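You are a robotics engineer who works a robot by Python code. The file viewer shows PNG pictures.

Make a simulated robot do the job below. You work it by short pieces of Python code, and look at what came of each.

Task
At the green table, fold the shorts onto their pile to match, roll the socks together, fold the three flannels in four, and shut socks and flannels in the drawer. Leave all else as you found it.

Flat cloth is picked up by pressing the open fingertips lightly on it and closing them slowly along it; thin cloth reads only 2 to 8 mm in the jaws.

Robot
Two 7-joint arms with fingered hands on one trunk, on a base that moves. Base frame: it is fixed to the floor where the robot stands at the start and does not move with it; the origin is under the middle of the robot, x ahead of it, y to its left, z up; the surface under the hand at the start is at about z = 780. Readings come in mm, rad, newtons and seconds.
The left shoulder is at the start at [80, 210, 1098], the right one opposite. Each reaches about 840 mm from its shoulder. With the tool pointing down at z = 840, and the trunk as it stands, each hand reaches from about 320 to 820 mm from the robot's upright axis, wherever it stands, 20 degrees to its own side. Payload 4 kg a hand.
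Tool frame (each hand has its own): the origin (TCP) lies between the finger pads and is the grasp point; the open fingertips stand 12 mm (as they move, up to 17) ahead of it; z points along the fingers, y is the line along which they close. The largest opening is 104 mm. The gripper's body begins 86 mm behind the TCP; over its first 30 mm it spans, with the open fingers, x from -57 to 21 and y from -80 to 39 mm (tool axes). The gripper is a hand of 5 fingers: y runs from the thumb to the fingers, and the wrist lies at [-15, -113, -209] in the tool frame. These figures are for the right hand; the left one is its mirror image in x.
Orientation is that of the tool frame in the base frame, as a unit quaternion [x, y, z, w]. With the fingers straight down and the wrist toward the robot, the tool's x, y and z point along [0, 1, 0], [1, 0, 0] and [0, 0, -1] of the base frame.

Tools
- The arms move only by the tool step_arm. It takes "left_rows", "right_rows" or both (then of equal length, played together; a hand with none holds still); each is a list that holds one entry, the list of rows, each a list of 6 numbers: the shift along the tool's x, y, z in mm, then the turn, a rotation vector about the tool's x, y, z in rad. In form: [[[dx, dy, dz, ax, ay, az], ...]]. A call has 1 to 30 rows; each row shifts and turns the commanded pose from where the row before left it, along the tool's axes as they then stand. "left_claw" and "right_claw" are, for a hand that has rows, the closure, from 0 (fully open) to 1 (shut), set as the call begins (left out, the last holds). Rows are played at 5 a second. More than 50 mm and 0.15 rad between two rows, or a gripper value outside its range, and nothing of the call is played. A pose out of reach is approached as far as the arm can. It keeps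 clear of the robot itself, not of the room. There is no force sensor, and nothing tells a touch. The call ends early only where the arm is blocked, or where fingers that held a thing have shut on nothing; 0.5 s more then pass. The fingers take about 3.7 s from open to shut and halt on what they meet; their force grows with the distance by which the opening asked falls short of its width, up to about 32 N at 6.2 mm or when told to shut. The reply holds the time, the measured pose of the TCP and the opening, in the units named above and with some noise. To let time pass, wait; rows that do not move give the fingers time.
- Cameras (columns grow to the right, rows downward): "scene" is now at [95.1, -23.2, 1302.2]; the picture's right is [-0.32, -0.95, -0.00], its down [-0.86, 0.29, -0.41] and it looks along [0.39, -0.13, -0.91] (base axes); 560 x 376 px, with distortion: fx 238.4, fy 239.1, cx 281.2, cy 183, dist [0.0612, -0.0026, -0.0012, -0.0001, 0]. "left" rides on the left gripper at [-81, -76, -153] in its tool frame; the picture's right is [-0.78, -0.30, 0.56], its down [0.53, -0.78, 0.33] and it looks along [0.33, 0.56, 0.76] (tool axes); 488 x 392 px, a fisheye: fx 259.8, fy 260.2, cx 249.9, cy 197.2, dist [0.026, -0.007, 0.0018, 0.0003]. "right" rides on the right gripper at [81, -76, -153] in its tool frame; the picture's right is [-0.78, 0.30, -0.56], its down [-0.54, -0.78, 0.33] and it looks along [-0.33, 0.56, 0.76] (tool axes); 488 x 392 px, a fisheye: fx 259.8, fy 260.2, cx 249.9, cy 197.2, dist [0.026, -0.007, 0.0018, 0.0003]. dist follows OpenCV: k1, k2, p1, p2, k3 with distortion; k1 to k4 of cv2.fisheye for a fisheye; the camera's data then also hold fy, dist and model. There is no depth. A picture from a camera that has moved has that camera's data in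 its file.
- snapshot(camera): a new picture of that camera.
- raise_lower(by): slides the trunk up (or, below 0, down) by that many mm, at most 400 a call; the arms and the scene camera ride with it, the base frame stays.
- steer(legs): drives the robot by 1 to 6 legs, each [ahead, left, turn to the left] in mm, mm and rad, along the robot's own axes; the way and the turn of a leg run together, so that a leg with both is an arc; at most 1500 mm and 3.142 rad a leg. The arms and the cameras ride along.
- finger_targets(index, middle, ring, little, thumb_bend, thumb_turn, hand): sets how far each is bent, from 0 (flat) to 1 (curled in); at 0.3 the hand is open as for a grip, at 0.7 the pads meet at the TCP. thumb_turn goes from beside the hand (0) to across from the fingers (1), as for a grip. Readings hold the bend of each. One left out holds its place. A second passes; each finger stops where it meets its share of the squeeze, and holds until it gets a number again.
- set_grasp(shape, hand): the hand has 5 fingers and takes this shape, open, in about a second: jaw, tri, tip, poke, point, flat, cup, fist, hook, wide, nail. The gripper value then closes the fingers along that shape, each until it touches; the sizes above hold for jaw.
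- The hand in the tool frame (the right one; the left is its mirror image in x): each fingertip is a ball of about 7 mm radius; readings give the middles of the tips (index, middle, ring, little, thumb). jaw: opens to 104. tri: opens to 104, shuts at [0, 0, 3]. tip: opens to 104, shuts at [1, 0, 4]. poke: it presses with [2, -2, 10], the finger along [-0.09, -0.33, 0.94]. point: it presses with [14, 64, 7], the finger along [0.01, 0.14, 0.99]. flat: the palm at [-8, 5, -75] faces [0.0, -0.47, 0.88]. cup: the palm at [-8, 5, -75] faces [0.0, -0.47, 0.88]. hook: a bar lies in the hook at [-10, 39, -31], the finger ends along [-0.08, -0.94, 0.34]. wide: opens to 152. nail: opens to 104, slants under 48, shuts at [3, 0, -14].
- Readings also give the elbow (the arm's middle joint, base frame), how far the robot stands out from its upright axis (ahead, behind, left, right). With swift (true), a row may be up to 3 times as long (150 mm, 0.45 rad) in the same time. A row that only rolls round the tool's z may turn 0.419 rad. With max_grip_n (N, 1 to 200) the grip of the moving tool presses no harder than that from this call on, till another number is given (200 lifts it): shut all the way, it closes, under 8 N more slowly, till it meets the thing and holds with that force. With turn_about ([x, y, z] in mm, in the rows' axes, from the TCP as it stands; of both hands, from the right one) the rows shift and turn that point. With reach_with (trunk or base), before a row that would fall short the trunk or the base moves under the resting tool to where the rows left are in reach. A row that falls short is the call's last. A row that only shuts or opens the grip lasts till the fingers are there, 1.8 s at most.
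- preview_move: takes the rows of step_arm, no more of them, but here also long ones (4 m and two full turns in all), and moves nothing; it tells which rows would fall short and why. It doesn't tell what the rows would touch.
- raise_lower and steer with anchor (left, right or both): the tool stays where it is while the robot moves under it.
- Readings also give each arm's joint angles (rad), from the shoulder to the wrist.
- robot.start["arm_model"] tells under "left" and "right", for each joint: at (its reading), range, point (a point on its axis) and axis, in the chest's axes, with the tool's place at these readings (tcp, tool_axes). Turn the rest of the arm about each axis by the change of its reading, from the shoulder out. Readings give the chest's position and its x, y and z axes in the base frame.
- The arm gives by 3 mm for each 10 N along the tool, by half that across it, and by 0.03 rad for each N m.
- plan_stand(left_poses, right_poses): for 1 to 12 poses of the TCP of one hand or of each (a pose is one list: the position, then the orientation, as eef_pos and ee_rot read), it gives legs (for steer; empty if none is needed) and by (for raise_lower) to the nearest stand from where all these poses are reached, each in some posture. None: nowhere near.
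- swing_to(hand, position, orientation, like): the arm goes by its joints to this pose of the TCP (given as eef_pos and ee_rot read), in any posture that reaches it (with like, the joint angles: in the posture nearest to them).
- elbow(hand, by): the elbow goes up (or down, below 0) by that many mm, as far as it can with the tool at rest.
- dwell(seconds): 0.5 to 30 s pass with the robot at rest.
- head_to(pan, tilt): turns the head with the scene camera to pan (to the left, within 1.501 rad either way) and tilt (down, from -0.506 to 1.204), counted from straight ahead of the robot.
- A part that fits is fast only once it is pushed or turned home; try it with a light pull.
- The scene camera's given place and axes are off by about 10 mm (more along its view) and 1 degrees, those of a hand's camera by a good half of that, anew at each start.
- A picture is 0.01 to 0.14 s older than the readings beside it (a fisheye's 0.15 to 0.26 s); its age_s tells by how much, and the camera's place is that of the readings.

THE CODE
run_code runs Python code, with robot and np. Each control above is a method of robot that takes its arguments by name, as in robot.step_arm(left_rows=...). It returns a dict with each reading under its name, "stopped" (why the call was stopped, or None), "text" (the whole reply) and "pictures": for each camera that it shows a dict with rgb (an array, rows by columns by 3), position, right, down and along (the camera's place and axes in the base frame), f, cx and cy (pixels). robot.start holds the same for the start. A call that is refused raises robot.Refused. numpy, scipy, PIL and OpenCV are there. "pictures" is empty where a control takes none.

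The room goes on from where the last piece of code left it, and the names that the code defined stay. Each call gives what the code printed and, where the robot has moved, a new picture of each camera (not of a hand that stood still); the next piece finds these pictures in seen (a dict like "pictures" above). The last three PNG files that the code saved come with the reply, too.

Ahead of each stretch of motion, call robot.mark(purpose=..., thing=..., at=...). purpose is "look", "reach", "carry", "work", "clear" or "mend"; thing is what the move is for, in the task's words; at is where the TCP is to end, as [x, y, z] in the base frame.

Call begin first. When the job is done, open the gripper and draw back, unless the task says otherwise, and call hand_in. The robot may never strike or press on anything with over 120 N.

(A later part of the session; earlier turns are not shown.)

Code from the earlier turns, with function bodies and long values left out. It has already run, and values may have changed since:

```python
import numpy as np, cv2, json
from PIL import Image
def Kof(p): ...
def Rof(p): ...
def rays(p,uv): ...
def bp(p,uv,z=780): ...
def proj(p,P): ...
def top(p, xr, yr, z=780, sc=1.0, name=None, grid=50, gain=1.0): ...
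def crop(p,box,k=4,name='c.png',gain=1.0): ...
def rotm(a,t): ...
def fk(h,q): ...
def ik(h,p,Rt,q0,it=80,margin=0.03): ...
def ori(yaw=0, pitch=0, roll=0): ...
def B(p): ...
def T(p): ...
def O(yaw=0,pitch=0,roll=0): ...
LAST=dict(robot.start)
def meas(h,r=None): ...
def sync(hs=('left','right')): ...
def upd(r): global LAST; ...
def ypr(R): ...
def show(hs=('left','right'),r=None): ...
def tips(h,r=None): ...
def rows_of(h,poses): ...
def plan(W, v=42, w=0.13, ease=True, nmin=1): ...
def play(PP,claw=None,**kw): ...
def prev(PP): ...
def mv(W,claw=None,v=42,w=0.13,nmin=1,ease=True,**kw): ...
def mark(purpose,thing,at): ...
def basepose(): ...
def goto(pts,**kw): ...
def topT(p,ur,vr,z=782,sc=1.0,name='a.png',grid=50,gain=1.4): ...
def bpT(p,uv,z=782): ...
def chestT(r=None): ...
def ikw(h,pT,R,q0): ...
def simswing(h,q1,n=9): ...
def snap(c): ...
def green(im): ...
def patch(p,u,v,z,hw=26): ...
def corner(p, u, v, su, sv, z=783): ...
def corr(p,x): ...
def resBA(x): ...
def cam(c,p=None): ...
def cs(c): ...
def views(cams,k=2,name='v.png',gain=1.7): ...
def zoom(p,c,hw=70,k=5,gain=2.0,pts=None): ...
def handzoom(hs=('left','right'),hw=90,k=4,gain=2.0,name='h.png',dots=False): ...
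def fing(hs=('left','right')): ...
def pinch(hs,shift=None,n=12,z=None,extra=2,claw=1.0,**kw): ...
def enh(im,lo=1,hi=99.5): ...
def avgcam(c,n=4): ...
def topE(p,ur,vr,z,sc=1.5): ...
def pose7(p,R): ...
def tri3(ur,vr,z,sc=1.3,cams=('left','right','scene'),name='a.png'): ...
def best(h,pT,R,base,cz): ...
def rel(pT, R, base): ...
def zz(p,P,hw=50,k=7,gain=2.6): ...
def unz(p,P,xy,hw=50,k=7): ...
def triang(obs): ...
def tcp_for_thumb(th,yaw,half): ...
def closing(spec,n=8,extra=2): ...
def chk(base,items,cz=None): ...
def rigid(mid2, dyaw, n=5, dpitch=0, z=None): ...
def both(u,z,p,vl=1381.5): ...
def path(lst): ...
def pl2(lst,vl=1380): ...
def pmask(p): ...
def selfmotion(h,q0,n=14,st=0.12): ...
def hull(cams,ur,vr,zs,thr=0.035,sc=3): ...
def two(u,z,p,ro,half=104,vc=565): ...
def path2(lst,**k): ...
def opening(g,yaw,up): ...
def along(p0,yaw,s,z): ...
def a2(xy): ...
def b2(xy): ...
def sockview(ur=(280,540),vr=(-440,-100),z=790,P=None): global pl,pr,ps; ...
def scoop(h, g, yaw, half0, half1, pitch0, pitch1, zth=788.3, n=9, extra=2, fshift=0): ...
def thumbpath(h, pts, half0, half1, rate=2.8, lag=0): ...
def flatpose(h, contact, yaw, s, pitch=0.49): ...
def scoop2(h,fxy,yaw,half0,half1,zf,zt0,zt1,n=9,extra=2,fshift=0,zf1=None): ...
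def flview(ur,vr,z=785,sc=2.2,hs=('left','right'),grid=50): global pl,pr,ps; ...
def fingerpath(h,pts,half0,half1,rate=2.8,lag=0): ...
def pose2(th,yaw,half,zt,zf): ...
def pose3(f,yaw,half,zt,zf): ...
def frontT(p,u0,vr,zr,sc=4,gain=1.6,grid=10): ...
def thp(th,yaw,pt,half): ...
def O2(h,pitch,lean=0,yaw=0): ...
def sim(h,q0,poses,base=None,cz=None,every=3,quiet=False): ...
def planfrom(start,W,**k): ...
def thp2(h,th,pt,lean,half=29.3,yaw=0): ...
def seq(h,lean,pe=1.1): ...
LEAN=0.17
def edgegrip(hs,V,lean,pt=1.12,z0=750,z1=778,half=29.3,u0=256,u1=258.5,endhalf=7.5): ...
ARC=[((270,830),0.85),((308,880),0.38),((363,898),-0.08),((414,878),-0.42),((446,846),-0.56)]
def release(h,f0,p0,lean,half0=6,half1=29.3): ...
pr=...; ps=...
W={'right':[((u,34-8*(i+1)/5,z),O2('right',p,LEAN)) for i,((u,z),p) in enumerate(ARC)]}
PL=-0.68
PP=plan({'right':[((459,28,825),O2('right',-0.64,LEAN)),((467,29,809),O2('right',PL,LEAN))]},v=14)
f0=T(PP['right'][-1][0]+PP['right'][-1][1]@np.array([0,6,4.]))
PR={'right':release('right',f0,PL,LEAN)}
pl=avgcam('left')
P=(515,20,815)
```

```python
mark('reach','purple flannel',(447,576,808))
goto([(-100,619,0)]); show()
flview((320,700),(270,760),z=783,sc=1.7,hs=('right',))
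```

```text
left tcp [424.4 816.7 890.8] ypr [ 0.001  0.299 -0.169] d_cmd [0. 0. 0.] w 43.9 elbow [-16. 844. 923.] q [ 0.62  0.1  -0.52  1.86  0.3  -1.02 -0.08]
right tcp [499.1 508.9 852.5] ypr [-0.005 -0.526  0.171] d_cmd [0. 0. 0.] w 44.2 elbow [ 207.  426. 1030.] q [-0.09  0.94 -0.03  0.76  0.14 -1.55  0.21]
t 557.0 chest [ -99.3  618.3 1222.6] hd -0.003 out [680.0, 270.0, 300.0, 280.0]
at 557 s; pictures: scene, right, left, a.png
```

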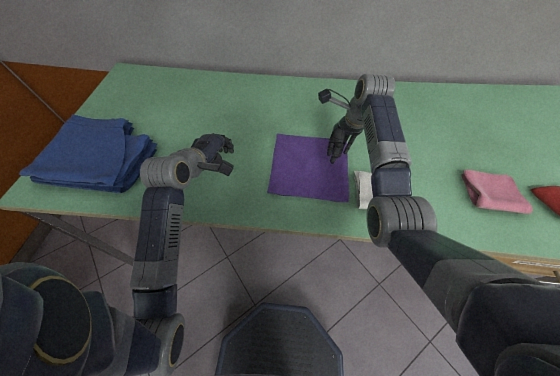

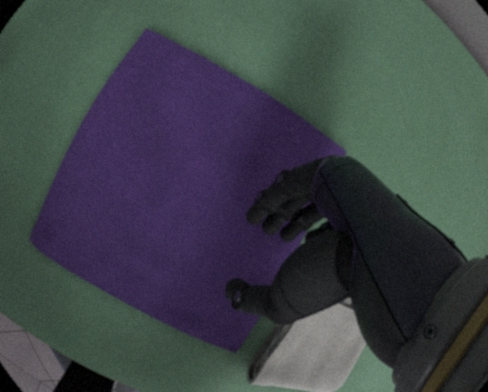

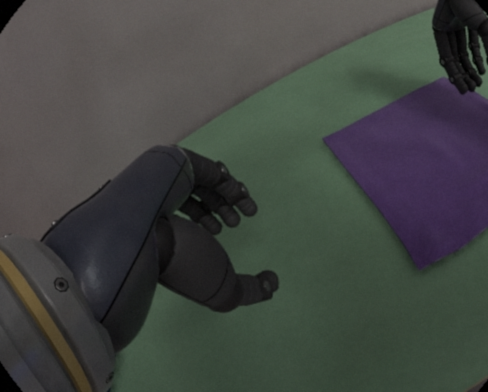

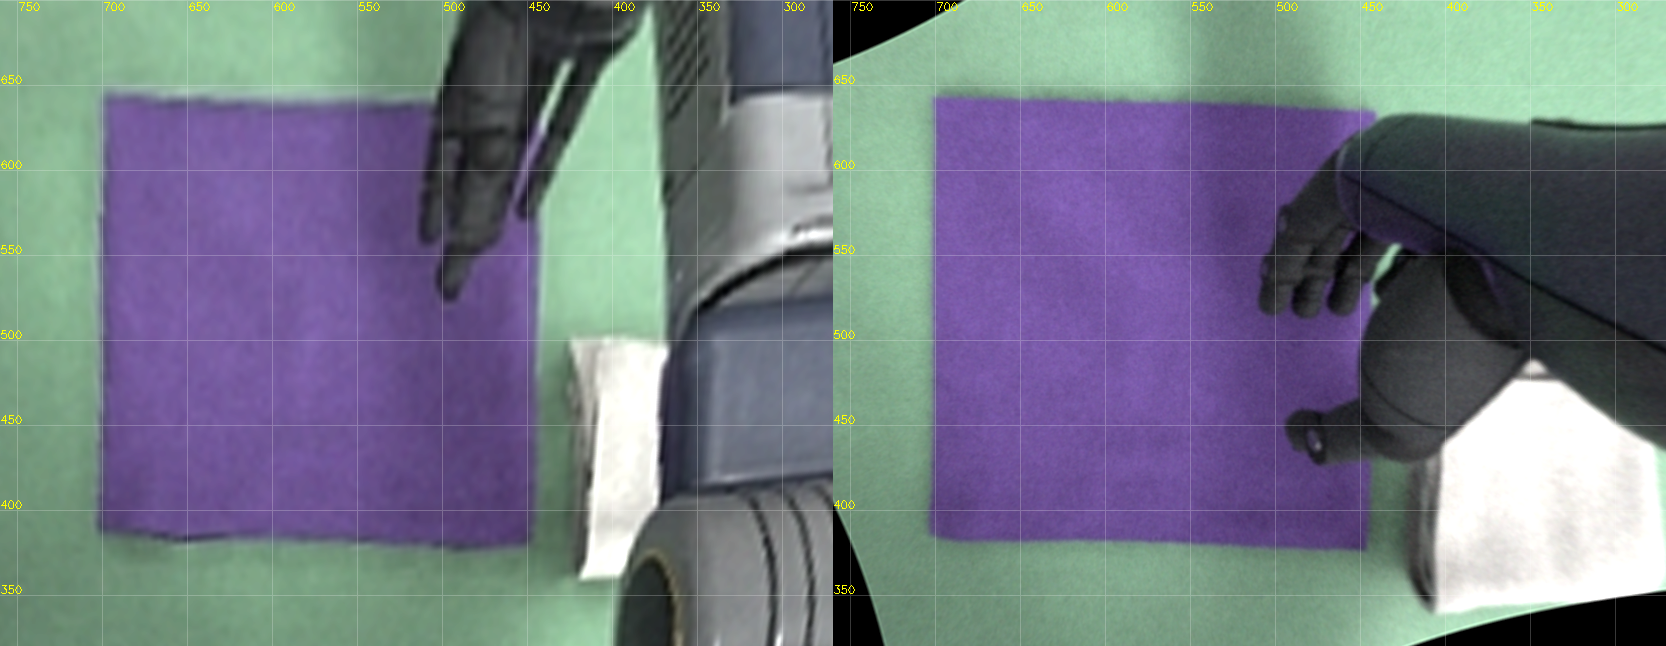

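```python
P0={'left':(427,668),'right':(420,482)}; VV={'left':712,'right':526}
W1={'left':[thp2('left',(415,720,850),0.5,LEAN),thp2('left',(*P0['left'],812),0.6,LEAN),thp2('left',(*P0['left'],795),0.6,LEAN)],
    'right':[thp2('right',(435,490,850),0.3,LEAN),thp2('right',(*P0['right'],812),0.6,LEAN),thp2('right',(*P0['right'],795),0.6,LEAN)]}
def rest(h):
    v=VV[h]
    return [thp2(h,(283,v,789),0.6,LEAN),thp2(h,(281,v,802),0.64,LEAN),thp2(h,(240,v,803),0.8,LEAN),thp2(h,(216,v,778),1.0,LEAN),thp2(h,(224,v,748),1.12,LEAN),((260,v,788),O2(h,1.12,LEAN))]+[((u,v,z),O2(h,p,LEAN)) for (u,z),p in ARC]+[((476,v,803),O2(h,-0.7,LEAN))]
PP=plan({h:W1[h]+rest(h) for h in VV})
for h in VV: print(sim(h,LAST[h+'_joint angles'],PP[h],every=6))
prev(PP)
```

```text
left 5 [436. 742. 874.] [ 0.5  -0.01 -0.63  1.79  0.02 -0.66  0.14] el [-43. 830. 922.] e 0.0 m 0.77
   left 11 [373. 693. 809.] [ 0.31 -0.32 -0.52  1.68 -0.62 -0.17  0.62] el [-128.  805.  942.] e 0.2 m 0.84
   left 17 [236. 712. 776.] [ 0.54 -0.63 -0.26  1.24 -0.53  1.15  0.24] el [-189.  735.  992.] e 0.1 m 0.52
   left 23 [302. 712. 876.] [-0.25 -0.46 -0.14  2.12 -0.42 -0.6   0.57] el [-166.  869.  962.] e 0.0 m 0.45
   left 29 [395. 712. 888.] [-0.22  0.5   0.06  1.6   0.05 -1.73  0.26] el [102. 800. 949.] e 0.0 m 0.27
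   left 33 [476. 712. 803.] [-0.14  1.02  0.08  0.43  0.07 -1.48  0.2 ] el [ 221.  793. 1048.] e 0.2 m 0.4
(array([-0.13936295,  1.01890174,  0.08200743,  0.43463356,  0.06763462,
       -1.4844496 ,  0.19929668]), np.float64(0.25), np.float64(0.3))
   right 5 [470. 493. 861.] [-0.06  0.32 -0.05  1.58  0.08 -1.09  0.15] el [ 52. 412. 932.] e 0.0 m 0.92
   right 11 [370. 507. 809.] [ 0.1  -0.32 -0.24  1.71 -0.06 -0.14  0.14] el [-135.  416.  945.] e 0.1 m 0.83
   right 17 [236. 526. 776.] [ 0.2  -0.58 -0.26  1.24 -0.17  1.08  0.04] el [-199.  441.  982.] e 0.1 m 0.58
   right 23 [302. 526. 876.] [ 0.23 -0.52 -0.44  2.12 -0.18 -0.53  0.14] el [-185.  439.  972.] e 0.2 m 0.45
   right 29 [395. 526. 888.] [ 0.24  0.56 -0.58  1.59  0.32 -1.69  0.5 ] el [117. 364. 961.] e 0.1 m 0.32
   right 33 [476. 526. 803.] [-0.02  1.05 -0.49  0.42  0.57 -1.44  0.3 ] el [ 229.  405. 1058.] e 0.2 m 0.39
(array([-0.02143796,  1.04714704, -0.48575385,  0.42097521,  0.56633189,
       -1.44367982,  0.29923815]), np.float64(0.31), np.float64(0.2))
every row is in reach
at 557 s; pictures: scene
```

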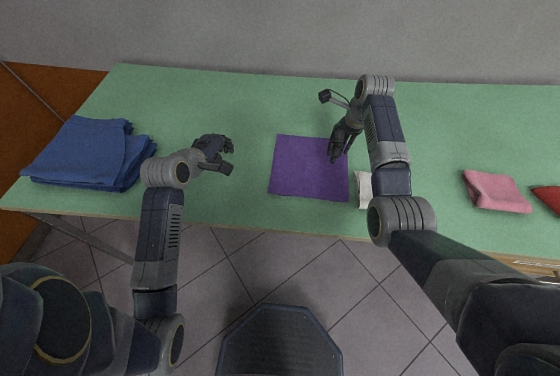

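```python
mark('reach','purple flannel',(447,576,808))
mv(W1,v=36)
mv({h:[thp2(h,(*P0[h],789.2),0.6,LEAN)] for h in VV},v=4,ease=False)
print([np.round(tips(h)[4],1) for h in VV])
mark('work','purple flannel',(306,619,808))
mv({h:[thp2(h,(285,VV[h],789.2),0.6,LEAN)] for h in VV},v=20)
show(); print([np.round(tips(h)[4],1) for h in VV])
flview((200,560),(420,790),z=783,sc=1.7)
```

```text
[array([428.2, 666.2, 790.4]), array([420.1, 481. , 789.9])]
left tcp [308.  711.6 810.1] ypr [ 0.002  0.601 -0.17 ] d_cmd [ 0.2 -0.9  2.2] w 45.0 elbow [-192.  807.  975.] q [ 0.16 -0.54 -0.32  1.82 -0.65 -0.05  0.64]
right tcp [306.5 525.3 809.3] ypr [0.001 0.6   0.17 ] d_cmd [-1.3 -0.3  1.4] w 45.2 elbow [-194.  437.  977.] q [ 0.21 -0.55 -0.35  1.81 -0.11 -0.04  0.07]
t 562.9 chest [-102.3  617.4 1222.6] hd -0.003 out [450.0, 270.0, 280.0, 290.0]
[array([285. , 710.9, 790.6]), array([283.9, 527.1, 790.2])]
at 563 s; pictures: scene, right, left, a.png
```

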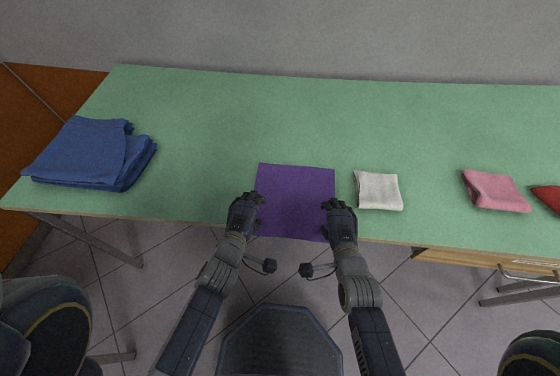

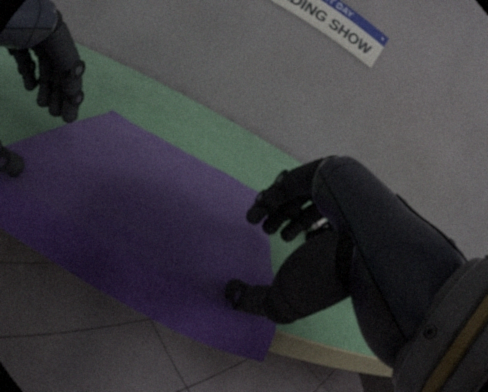

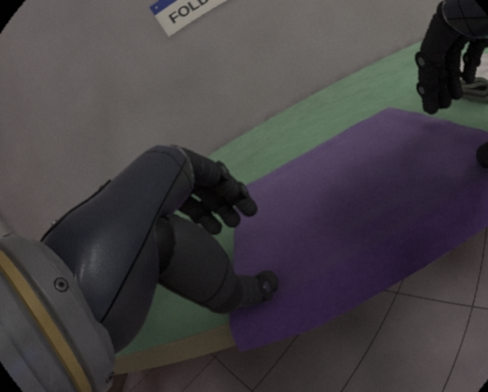

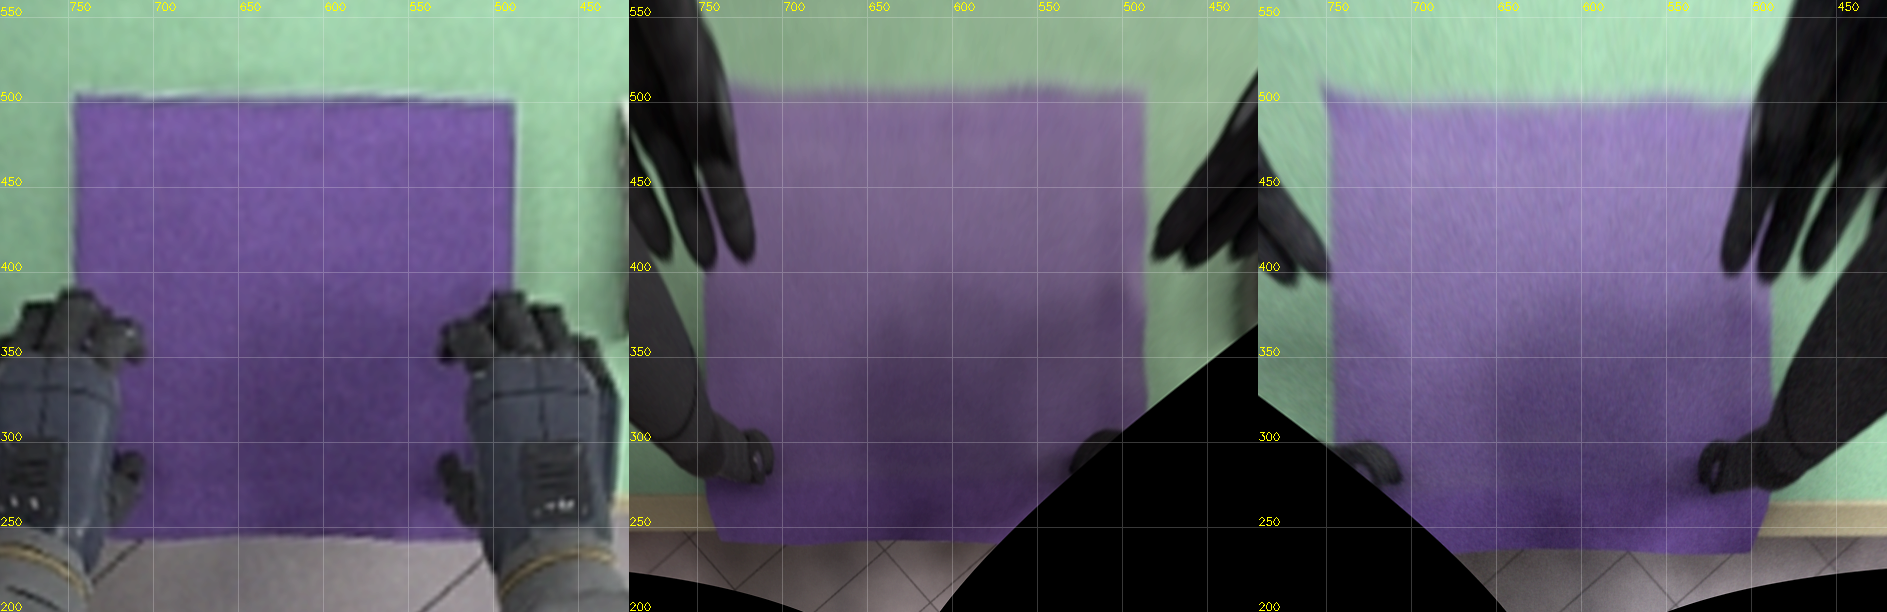

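```python
mark('reach','purple flannel',(260,619,788))
W={h:[thp2(h,(283,VV[h],802),0.64,LEAN),thp2(h,(240,VV[h],803),0.8,LEAN),thp2(h,(216,VV[h],778),1.0,LEAN),thp2(h,(224,VV[h],746),1.12,LEAN)] for h in VV}
PP=plan(W,v=20,w=0.1)
if prev(PP):
    play(PP); show(); print([np.round(tips(h)[4],1) for h in VV])
    pl=avgcam('left'); pr=avgcam('right'); ps=avgcam('scene')
    a=np.vstack([frontT(pl,248,(615,775),(730,820),4.5,2.2),frontT(pr,248,(460,620),(730,820),4.5,2.6)]); b=topT(ps,(200,524),(460,780),z=781,sc=2.5,name=None)
    Image.fromarray(np.hstack([a,b])).save('a.png')
```

```text
every row is in reach
left tcp [235.5 711.8 773.8] ypr [-0.007  1.119 -0.162] d_cmd [ 1.  -0.7  0.3] w 44.7 elbow [-196.  759.  987.] q [ 0.4  -0.6  -0.26  1.23 -0.38  1.12  0.16]
right tcp [234.7 526.1 773.1] ypr [-0.006  1.122  0.176] d_cmd [ 0.3  0.6 -0.4] w 43.4 elbow [-198.  432.  979.] q [ 0.17 -0.56 -0.27  1.22 -0.11  1.09  0.  ]
t 566.3 chest [-102.4  617.4 1222.8] hd -0.003 out [360.0, 270.0, 300.0, 280.0]
[array([225.1, 711.2, 745.5]), array([224.6, 526.9, 744.1])]
at 566 s; pictures: scene, right, left, a.png
```

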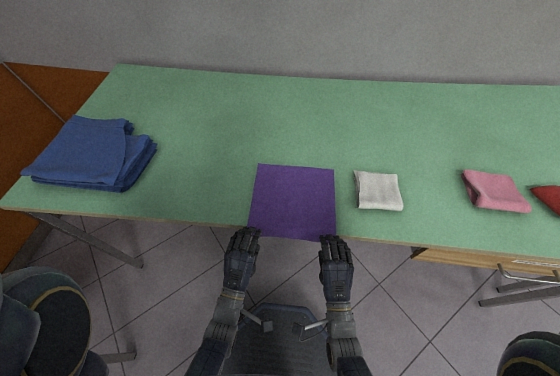

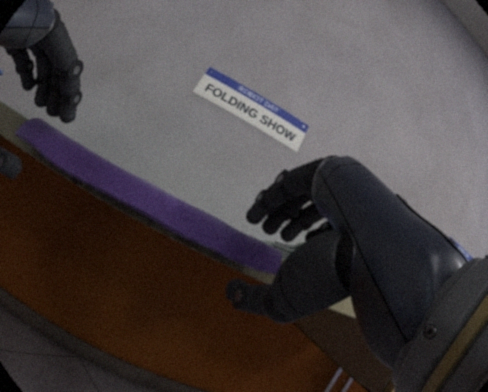

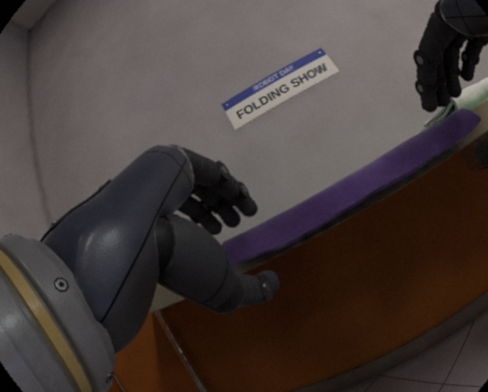

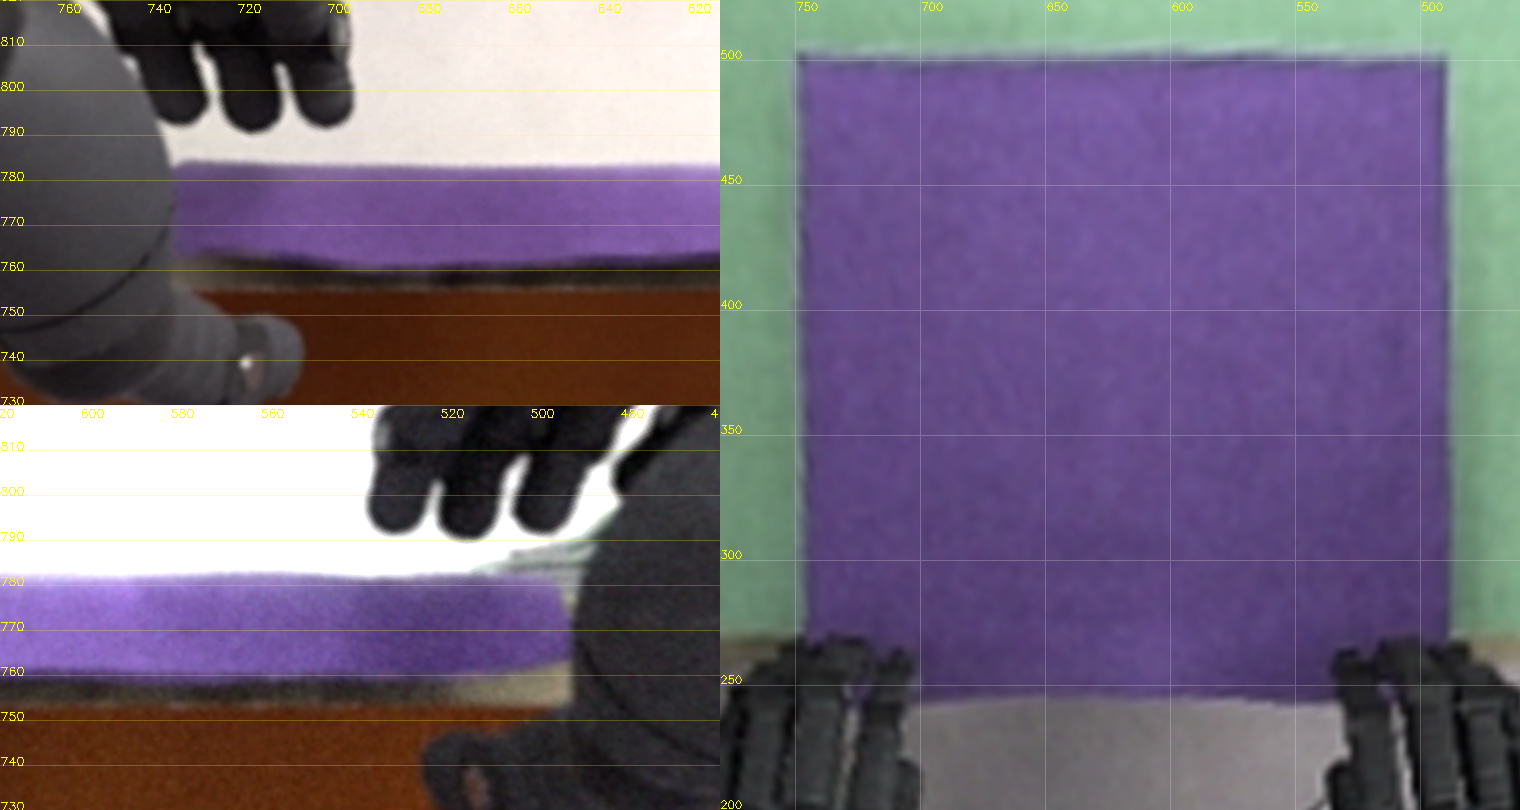

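```python
edgegrip(('left','right'),VV,LEAN,z0=747,z1=778,u0=260,u1=260)
handzoom(hw=90,k=4,gain=2.5)
flview((200,540),(460,780),z=783,sc=2.2,hs=())
```

```text
left tcp [261.7 711.6 788.4] ypr [-0.011  1.125 -0.158] d_cmd [ 0.8 -0.9  2.5] w 0.0 elbow [-189.  762.  981.] q [ 0.41 -0.57 -0.3   1.28 -0.37  1.03  0.16]
right tcp [260.7 525.9 788.4] ypr [-1.00e-03  1.13e+00  1.71e-01] d_cmd [-0.2  0.4  2.5] w 0.0 elbow [-190.  431.  974.] q [ 0.17 -0.53 -0.28  1.28 -0.11  1.01  0.  ]
t 570.4 chest [-103.3  617.4 1222.9] hd -0.003 out [380.0, 270.0, 300.0, 280.0]
left bend [0.66, 0.71, 0.71, 0.72, 0.7, 1.0] tips(tool) [[-8.3, 5.5, 4.9], [7.0, 4.0, 3.9], [-1.6, -8.9, 4.4]] tipz [791.8 789.9 787.4 778.6]
right bend [0.66, 0.71, 0.72, 0.72, 0.7, 1.0] tips(tool) [[8.1, 6.3, 4.7], [-14.4, 4.1, 3.9], [-1.6, -2.7, 2.8]] tipz [792.7 789.4 784.9 784.7]
at 571 s; pictures: scene, right, left, h.png, a.png
```

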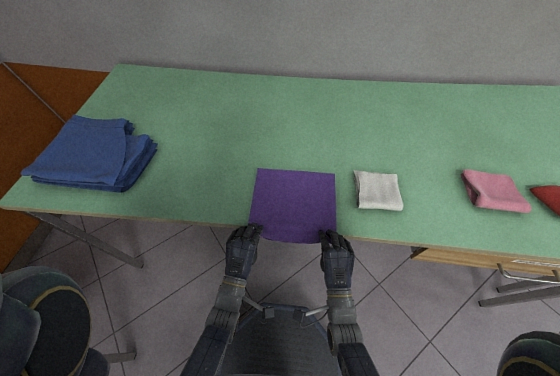

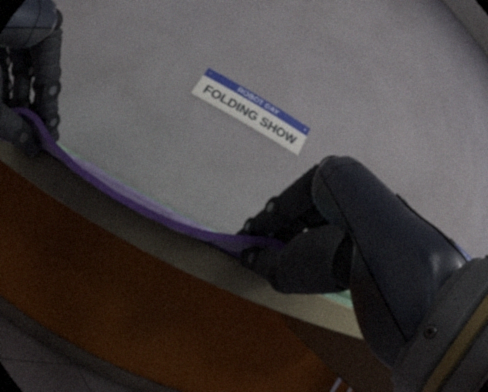

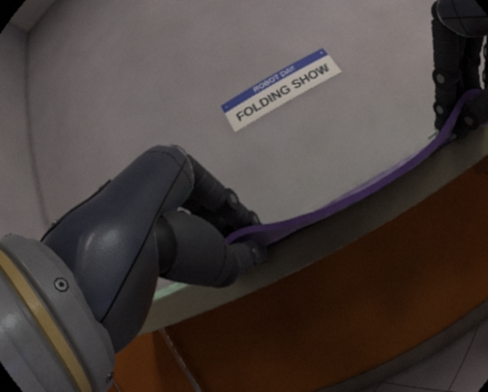

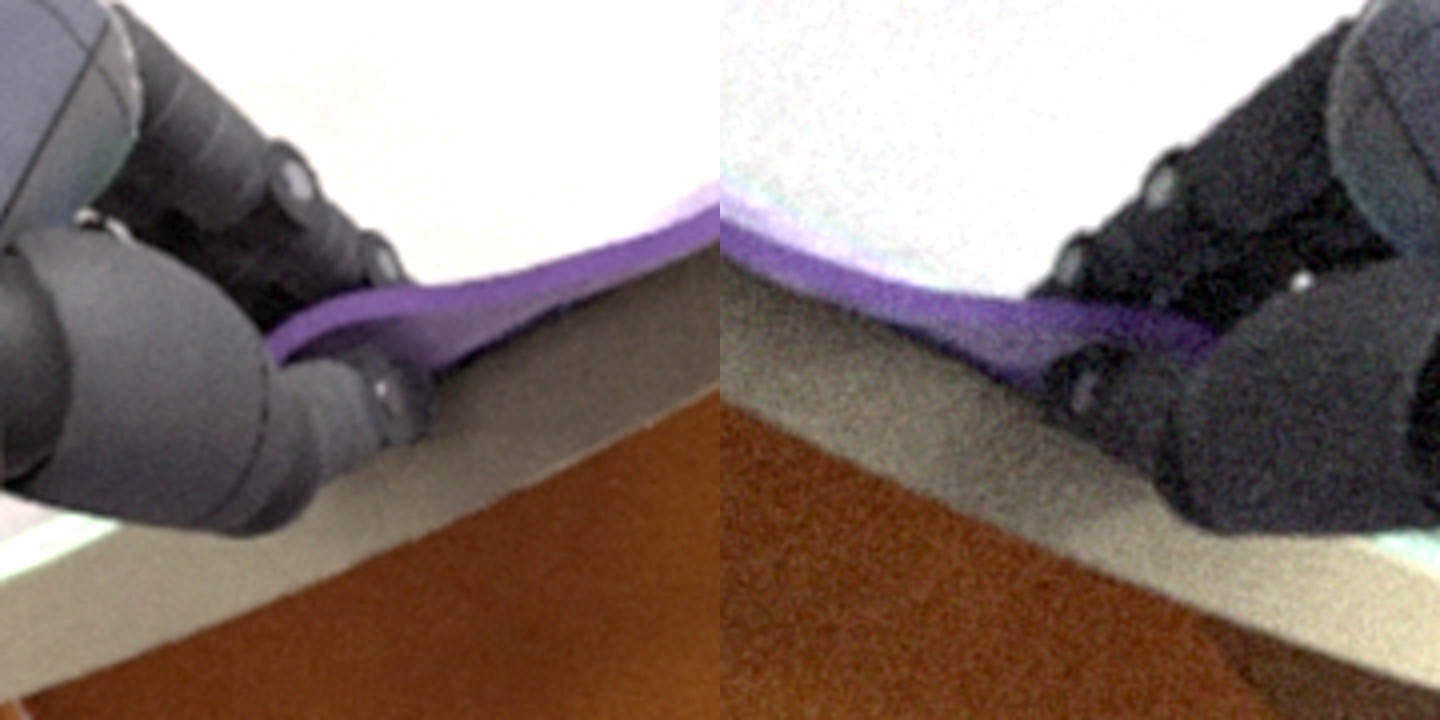

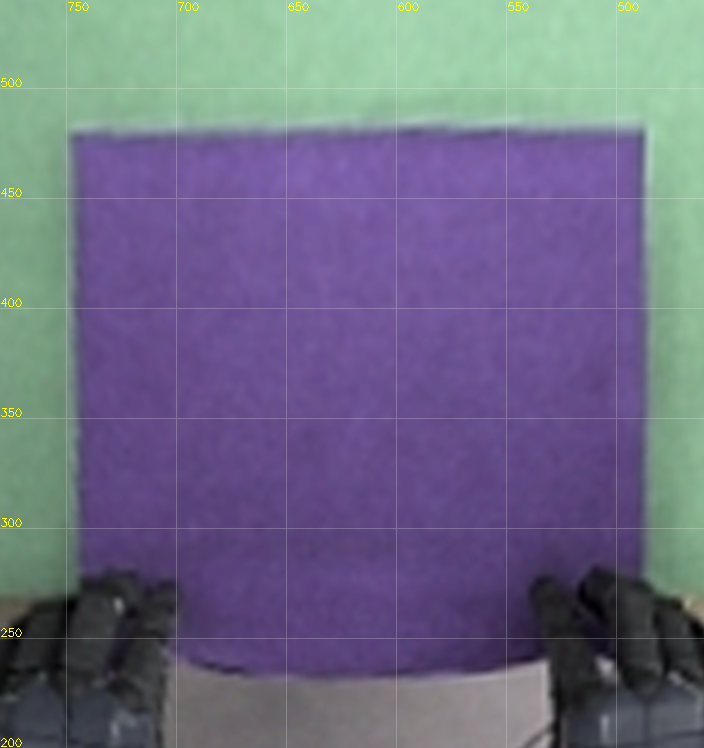

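```python
ARC2=[((269,826),0.85),((302,870),0.38),((350,885),-0.08),((393,868),-0.42),((420,842),-0.56)]
W={h:[((u,VV[h],z),O2(h,p,LEAN)) for (u,z),p in ARC2] for h in VV}
PP=plan(W,v=26,w=0.11); print(len(PP['left']))
if prev(PP):
    mark('work','purple flannel',(445,619,806))
    play(PP); show(); fing()
    flview((290,550),(460,780),z=783,sc=1.9)
    handzoom(hw=110,k=3.5,gain=2.5)
```

```text
17
every row is in reach
left tcp [421.8 711.3 841. ] ypr [ 0.004 -0.559 -0.172] d_cmd [ 1.8 -0.7 -1. ] w 0.0 elbow [152. 823. 977.] q [-0.04  0.68 -0.17  1.16  0.23 -1.71  0.33]
right tcp [420.3 525.8 841.6] ypr [ 0.003 -0.557  0.168] d_cmd [ 0.3 -0.2 -0.4] w 0.0 elbow [163. 365. 990.] q [ 0.16  0.74 -0.57  1.16  0.48 -1.66  0.48]
t 575.6 chest [ -98.9  617.4 1222.2] hd -0.003 out [610.0, 270.0, 280.0, 320.0]
left bend [0.67, 0.71, 0.73, 0.72, 0.7, 1.0] tips(tool) [[-8.3, 5.5, 4.9], [12.2, 3.3, 4.2], [0.8, -8.2, 3.0]] tipz [835.2 834.  841.7 842.7]
right bend [0.66, 0.7, 0.73, 0.72, 0.7, 1.0] tips(tool) [[8.1, 6.3, 4.7], [-14.4, 4.1, 3.9], [-2.1, -3.4, 2.4]] tipz [835.5 834.1 841.9 841.1]
at 576 s; pictures: scene, right, left, a.png, h.png
```

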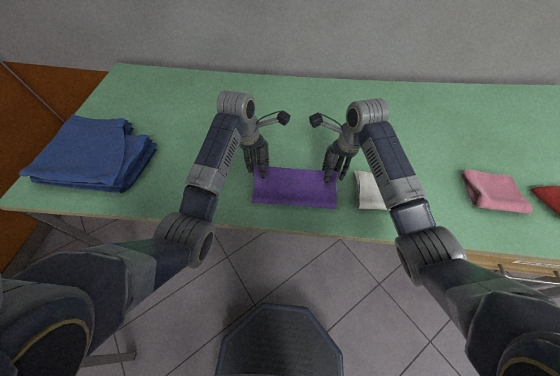

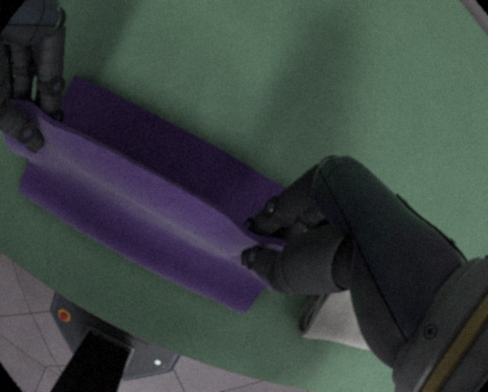

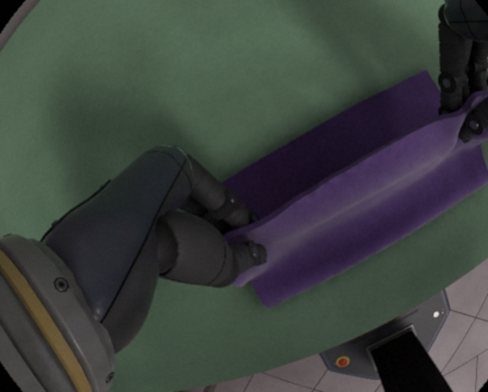

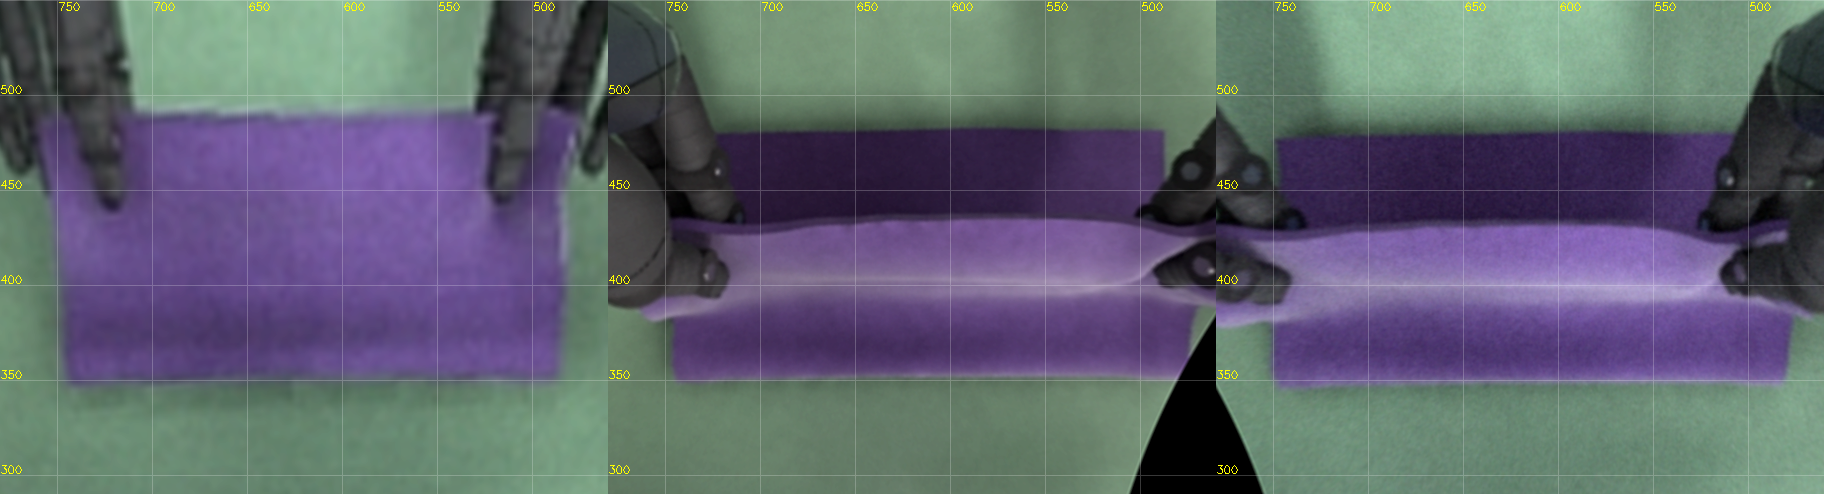

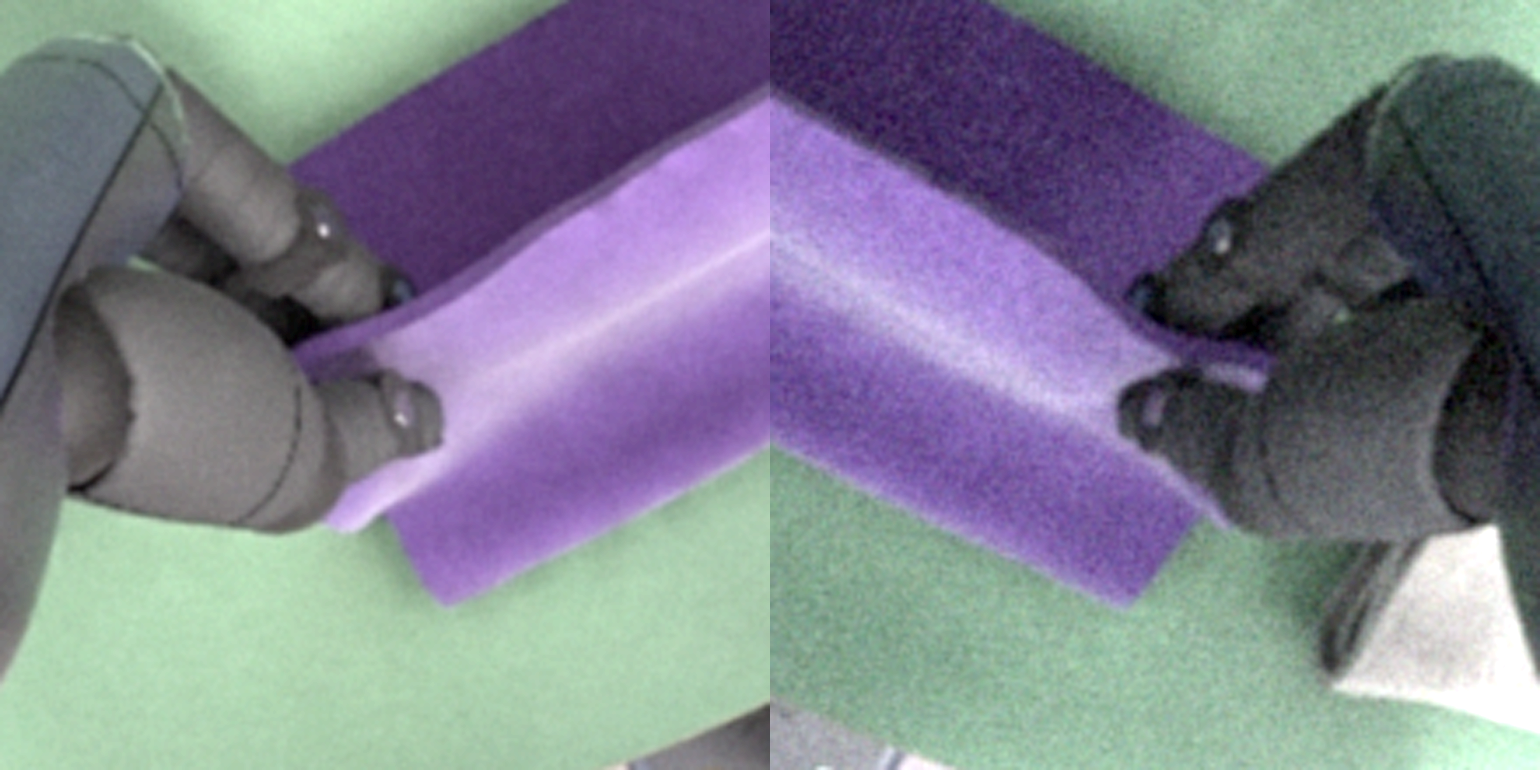

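```python
def release(h,f0,p0,lean,half0=6,half1=29.3,L=54):
    du=np.array([0,0,2,6,12,19,27,35,42,48,52,54])*L/54; dz=[0,0,0,0,0,0,0,1,4,10,20,32]; out=[]
    for i,(a,b) in enumerate(zip(du,dz)):
        hf=min(half1,half0+2.8*max(0,i+0.5)); R=O2(h,p0+0.02*max(0,i-3),lean)
        out.append((B((f0[0]+a,f0[1],f0[2]+b))-R@np.array([0,hf,4.0]),R))
    return out
PL=-0.68
PP=plan({h:[((441,VV[h],820),O2(h,-0.65,LEAN)),((452,VV[h],804),O2(h,PL,LEAN))] for h in VV},v=14)
F0={h:T(PP[h][-1][0]+PP[h][-1][1]@np.array([0,6,4.])) for h in VV}
PR={h:release(h,F0[h],PL,LEAN,L=72) for h in VV}
if prev({h:PP[h]+PR[h] for h in VV}):
    play(PP); flview((290,550),(460,780),z=783,sc=1.9); import shutil; shutil.copy('a.png','b.png')
    mark('clear','purple flannel',(503,619,850))
    play(PR,{h:1-44/104 for h in VV}); show()
    flview((290,580),(460,780),z=785,sc=1.9)
```

```text
every row is in reach
left tcp [503.4 711.7 847.8] ypr [ 0.003 -0.525 -0.166] d_cmd [ 0.6 -0.3  0.7] w 44.2 elbow [ 212.  815. 1034.] q [-0.06  0.96 -0.16  0.72  0.24 -1.52  0.27]
right tcp [503.2 525.4 847.6] ypr [ 0.003 -0.52   0.173] d_cmd [ 0.5 -0.6  0.5] w 44.7 elbow [ 219.  381. 1046.] q [ 0.06  1.   -0.55  0.72  0.55 -1.47  0.38]
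t 580.7 chest [ -98.3  617.4 1221.9] hd -0.003 out [690.0, 270.0, 280.0, 300.0]
at 581 s; pictures: scene, right, left, b.png, a.png
```

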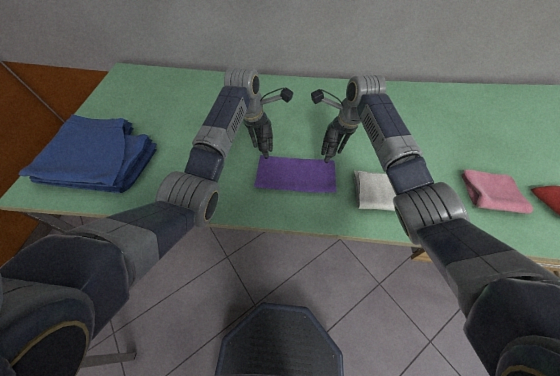

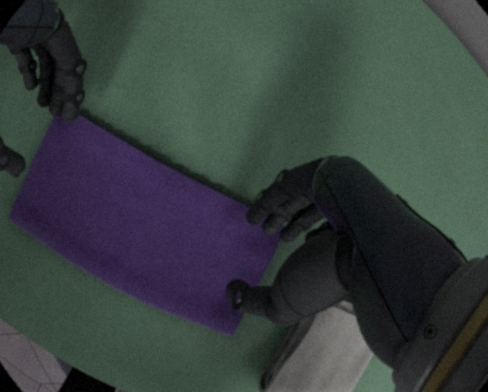

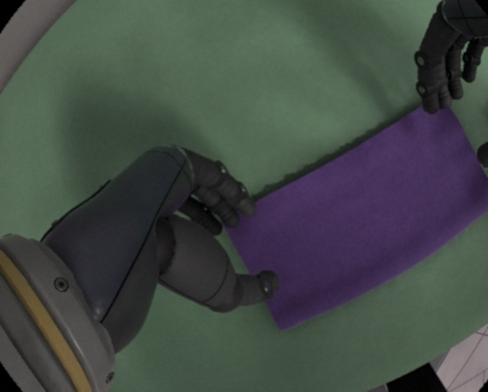

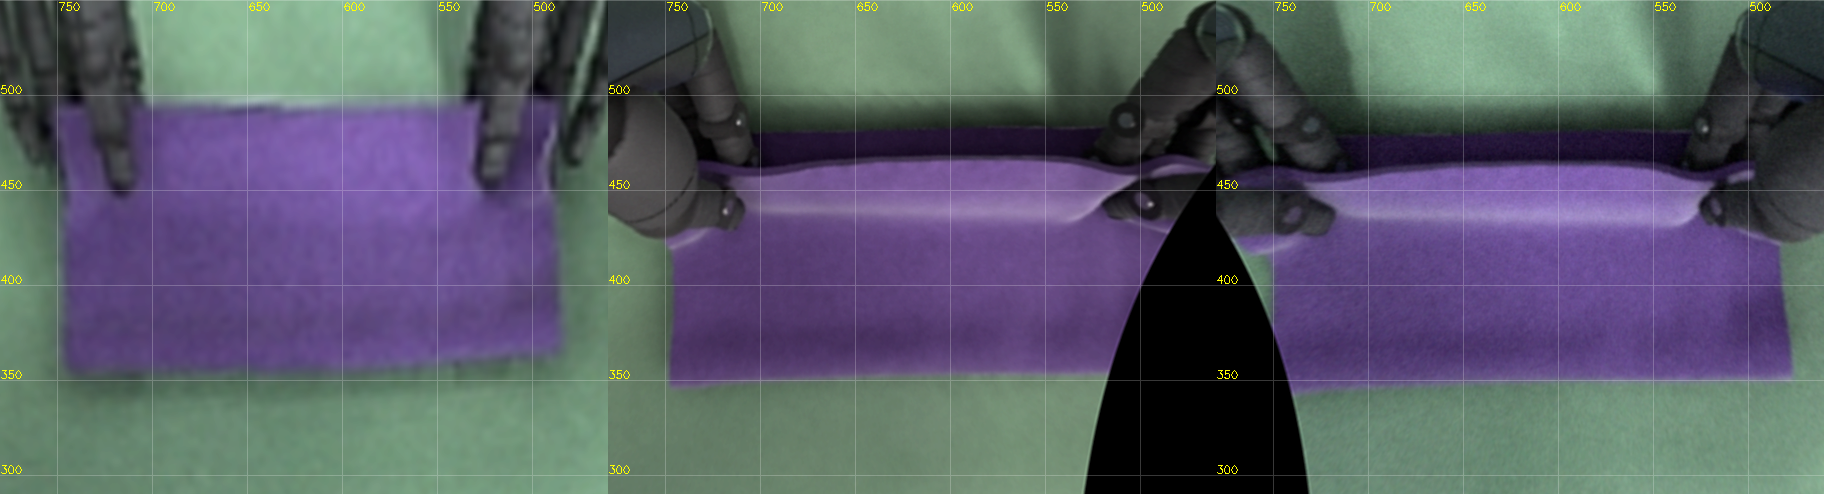

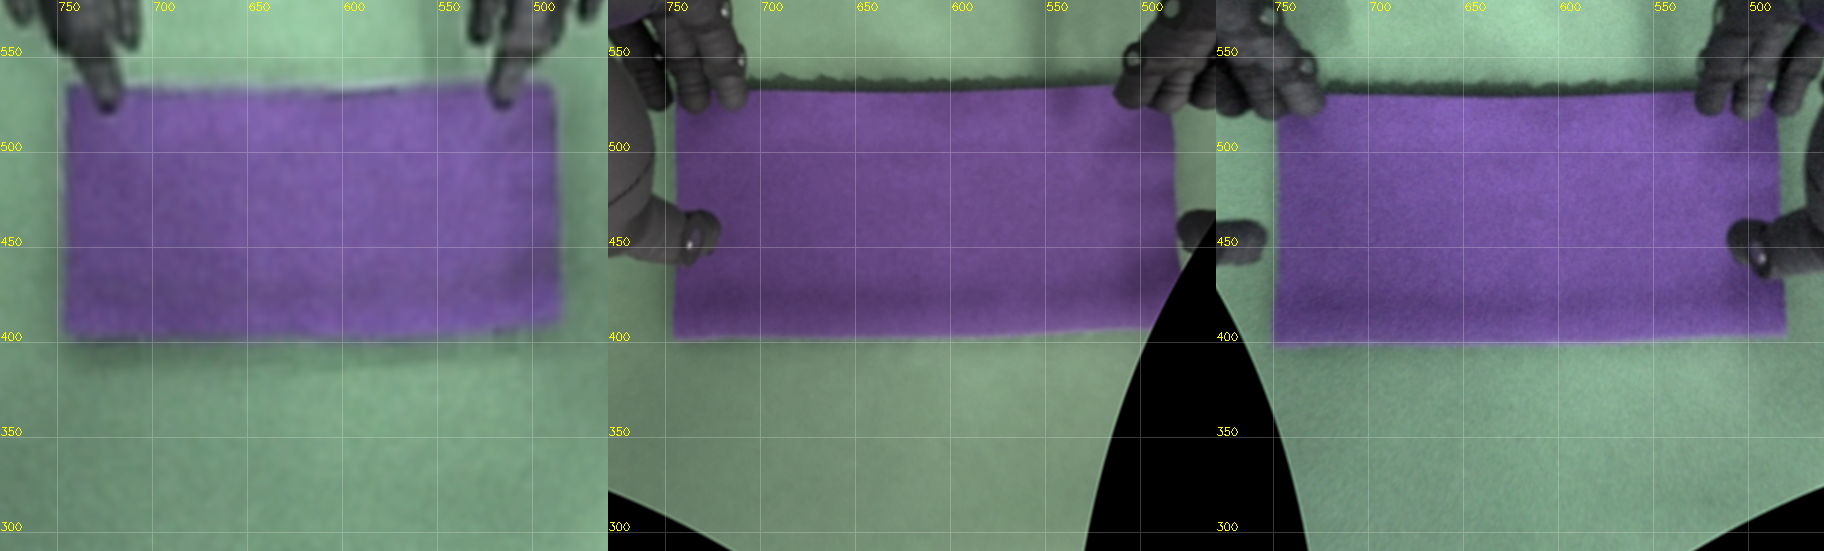

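```python
W={'right':[((500,505,885),O2('right',-0.3,LEAN)),((450,435,895),O2('right',0.15,LEAN)),((425,420,890),O2('right',0.3,LEAN))],
   'left':[((500,703,868),O2('left',-0.3,0.12,-0.35)),((477,655,850),O(-1.3,-0.03)),((467,637,812),O(-np.pi/2,0.012))]}
PP=plan(W,v=36,w=0.13); print(len(PP['left']))
P2=planfrom({'left':((467,637,795.6),O(-np.pi/2,0.012))},{'left':[((351,712,795.6),O(0.05,0.012))]},v=20,w=0.1)
nxt=[((345,712,815),O(0,0.1)),thp2('left',(240,712,812),0.7,LEAN),thp2('left',(214,712,778),1.0,LEAN),thp2('left',(224,712,746),1.12,LEAN),((260,712,788),O2('left',1.12,LEAN))]+[((u,712,z),O2('left',p,LEAN)) for (u,z),p in ARC]
P3=planfrom({'left':((351,712,795.6),O(0.05,0.012))},{'left':nxt})
print(sim('left',LAST['left_joint angles'],PP['left']+P2['left']+P3['left'],every=8))
if prev(PP) and prev({'left':PP['left']+P2['left']+P3['left']}):
    mark('reach','purple flannel',(467,637,796))
    play(PP,{'left':1-90/104}); show(); fing(['left'])
    flview((360,580),(460,780),z=786,sc=1.9)
```

```text
15
   left 7 [491. 684. 864.] [-0.01  0.8  -0.23  1.02  0.5  -1.43 -0.54] el [181. 830. 998.] e 0.0 m 0.57
   left 15 [464. 639. 796.] [-0.04  0.79 -0.27  0.75  0.83 -1.37 -1.38] el [180. 825. 997.] e 0.0 m 0.64
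   left 23 [409. 674. 796.] [ 0.    0.31 -0.23  1.45  0.41 -1.19 -0.57] el [ 52. 833. 930.] e 0.0 m 0.82
   left 31 [354. 710. 796.] [-0.13  0.03 -0.26  1.75 -0.25 -1.17  0.42] el [-29. 835. 921.] e 0.0 m 0.81
   left 39 [248. 712. 829.] [ 0.57 -0.88 -0.3   1.81 -0.94  0.58  0.66] el [-228.  704. 1045.] e 0.0 m 0.27
   left 47 [296. 712. 870.] [-0.43 -0.51 -0.05  2.1  -0.65 -0.52  0.85] el [-170.  898.  970.] e 0.2 m 0.47
   left 55 [432. 712. 862.] [-0.34  0.72  0.34  1.2  -0.1  -1.73  0.13] el [151. 760. 984.] e 0.0 m 0.28
   left 56 [446. 712. 846.] [-0.31  0.79  0.34  1.03 -0.11 -1.69  0.13] el [169. 761. 997.] e 0.0 m 0.32
(array([-0.30737811,  0.79209567,  0.34114623,  1.0266257 , -0.112313  ,
       -1.6854014 ,  0.13118421]), np.float64(0.25), np.float64(0.2))
every row is in reach
every row is in reach
left tcp [467.1 636.2 811.7] ypr [-1.573e+00  1.200e-02 -1.000e-03] d_cmd [ 0.1 -0.8 -0.3] w 92.3 elbow [ 187.  822. 1007.] q [-0.05  0.84 -0.26  0.73  0.83 -1.42 -1.41]
right tcp [424.2 419.3 889.6] ypr [-0.001  0.302  0.175] d_cmd [-0.8 -0.7 -0.4] w 44.7 elbow [-18. 389. 922.] q [ 0.67  0.11 -0.57  1.86  0.3  -1.01 -0.07]
t 584.0 chest [ -99.5  617.1 1221.9] hd -0.003 out [630.0, 270.0, 280.0, 300.0]
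left bend [0.35, 0.35, 0.36, 0.36, 0.33, 0.98] tips(tool) [[-6.6, 52.0, 3.7], [11.0, 51.3, 4.4], [-1.0, -54.4, 3.2]] tipz [808.6 807.9 812.3 807.8]
at 584 s; pictures: scene, right, left, a.png
```

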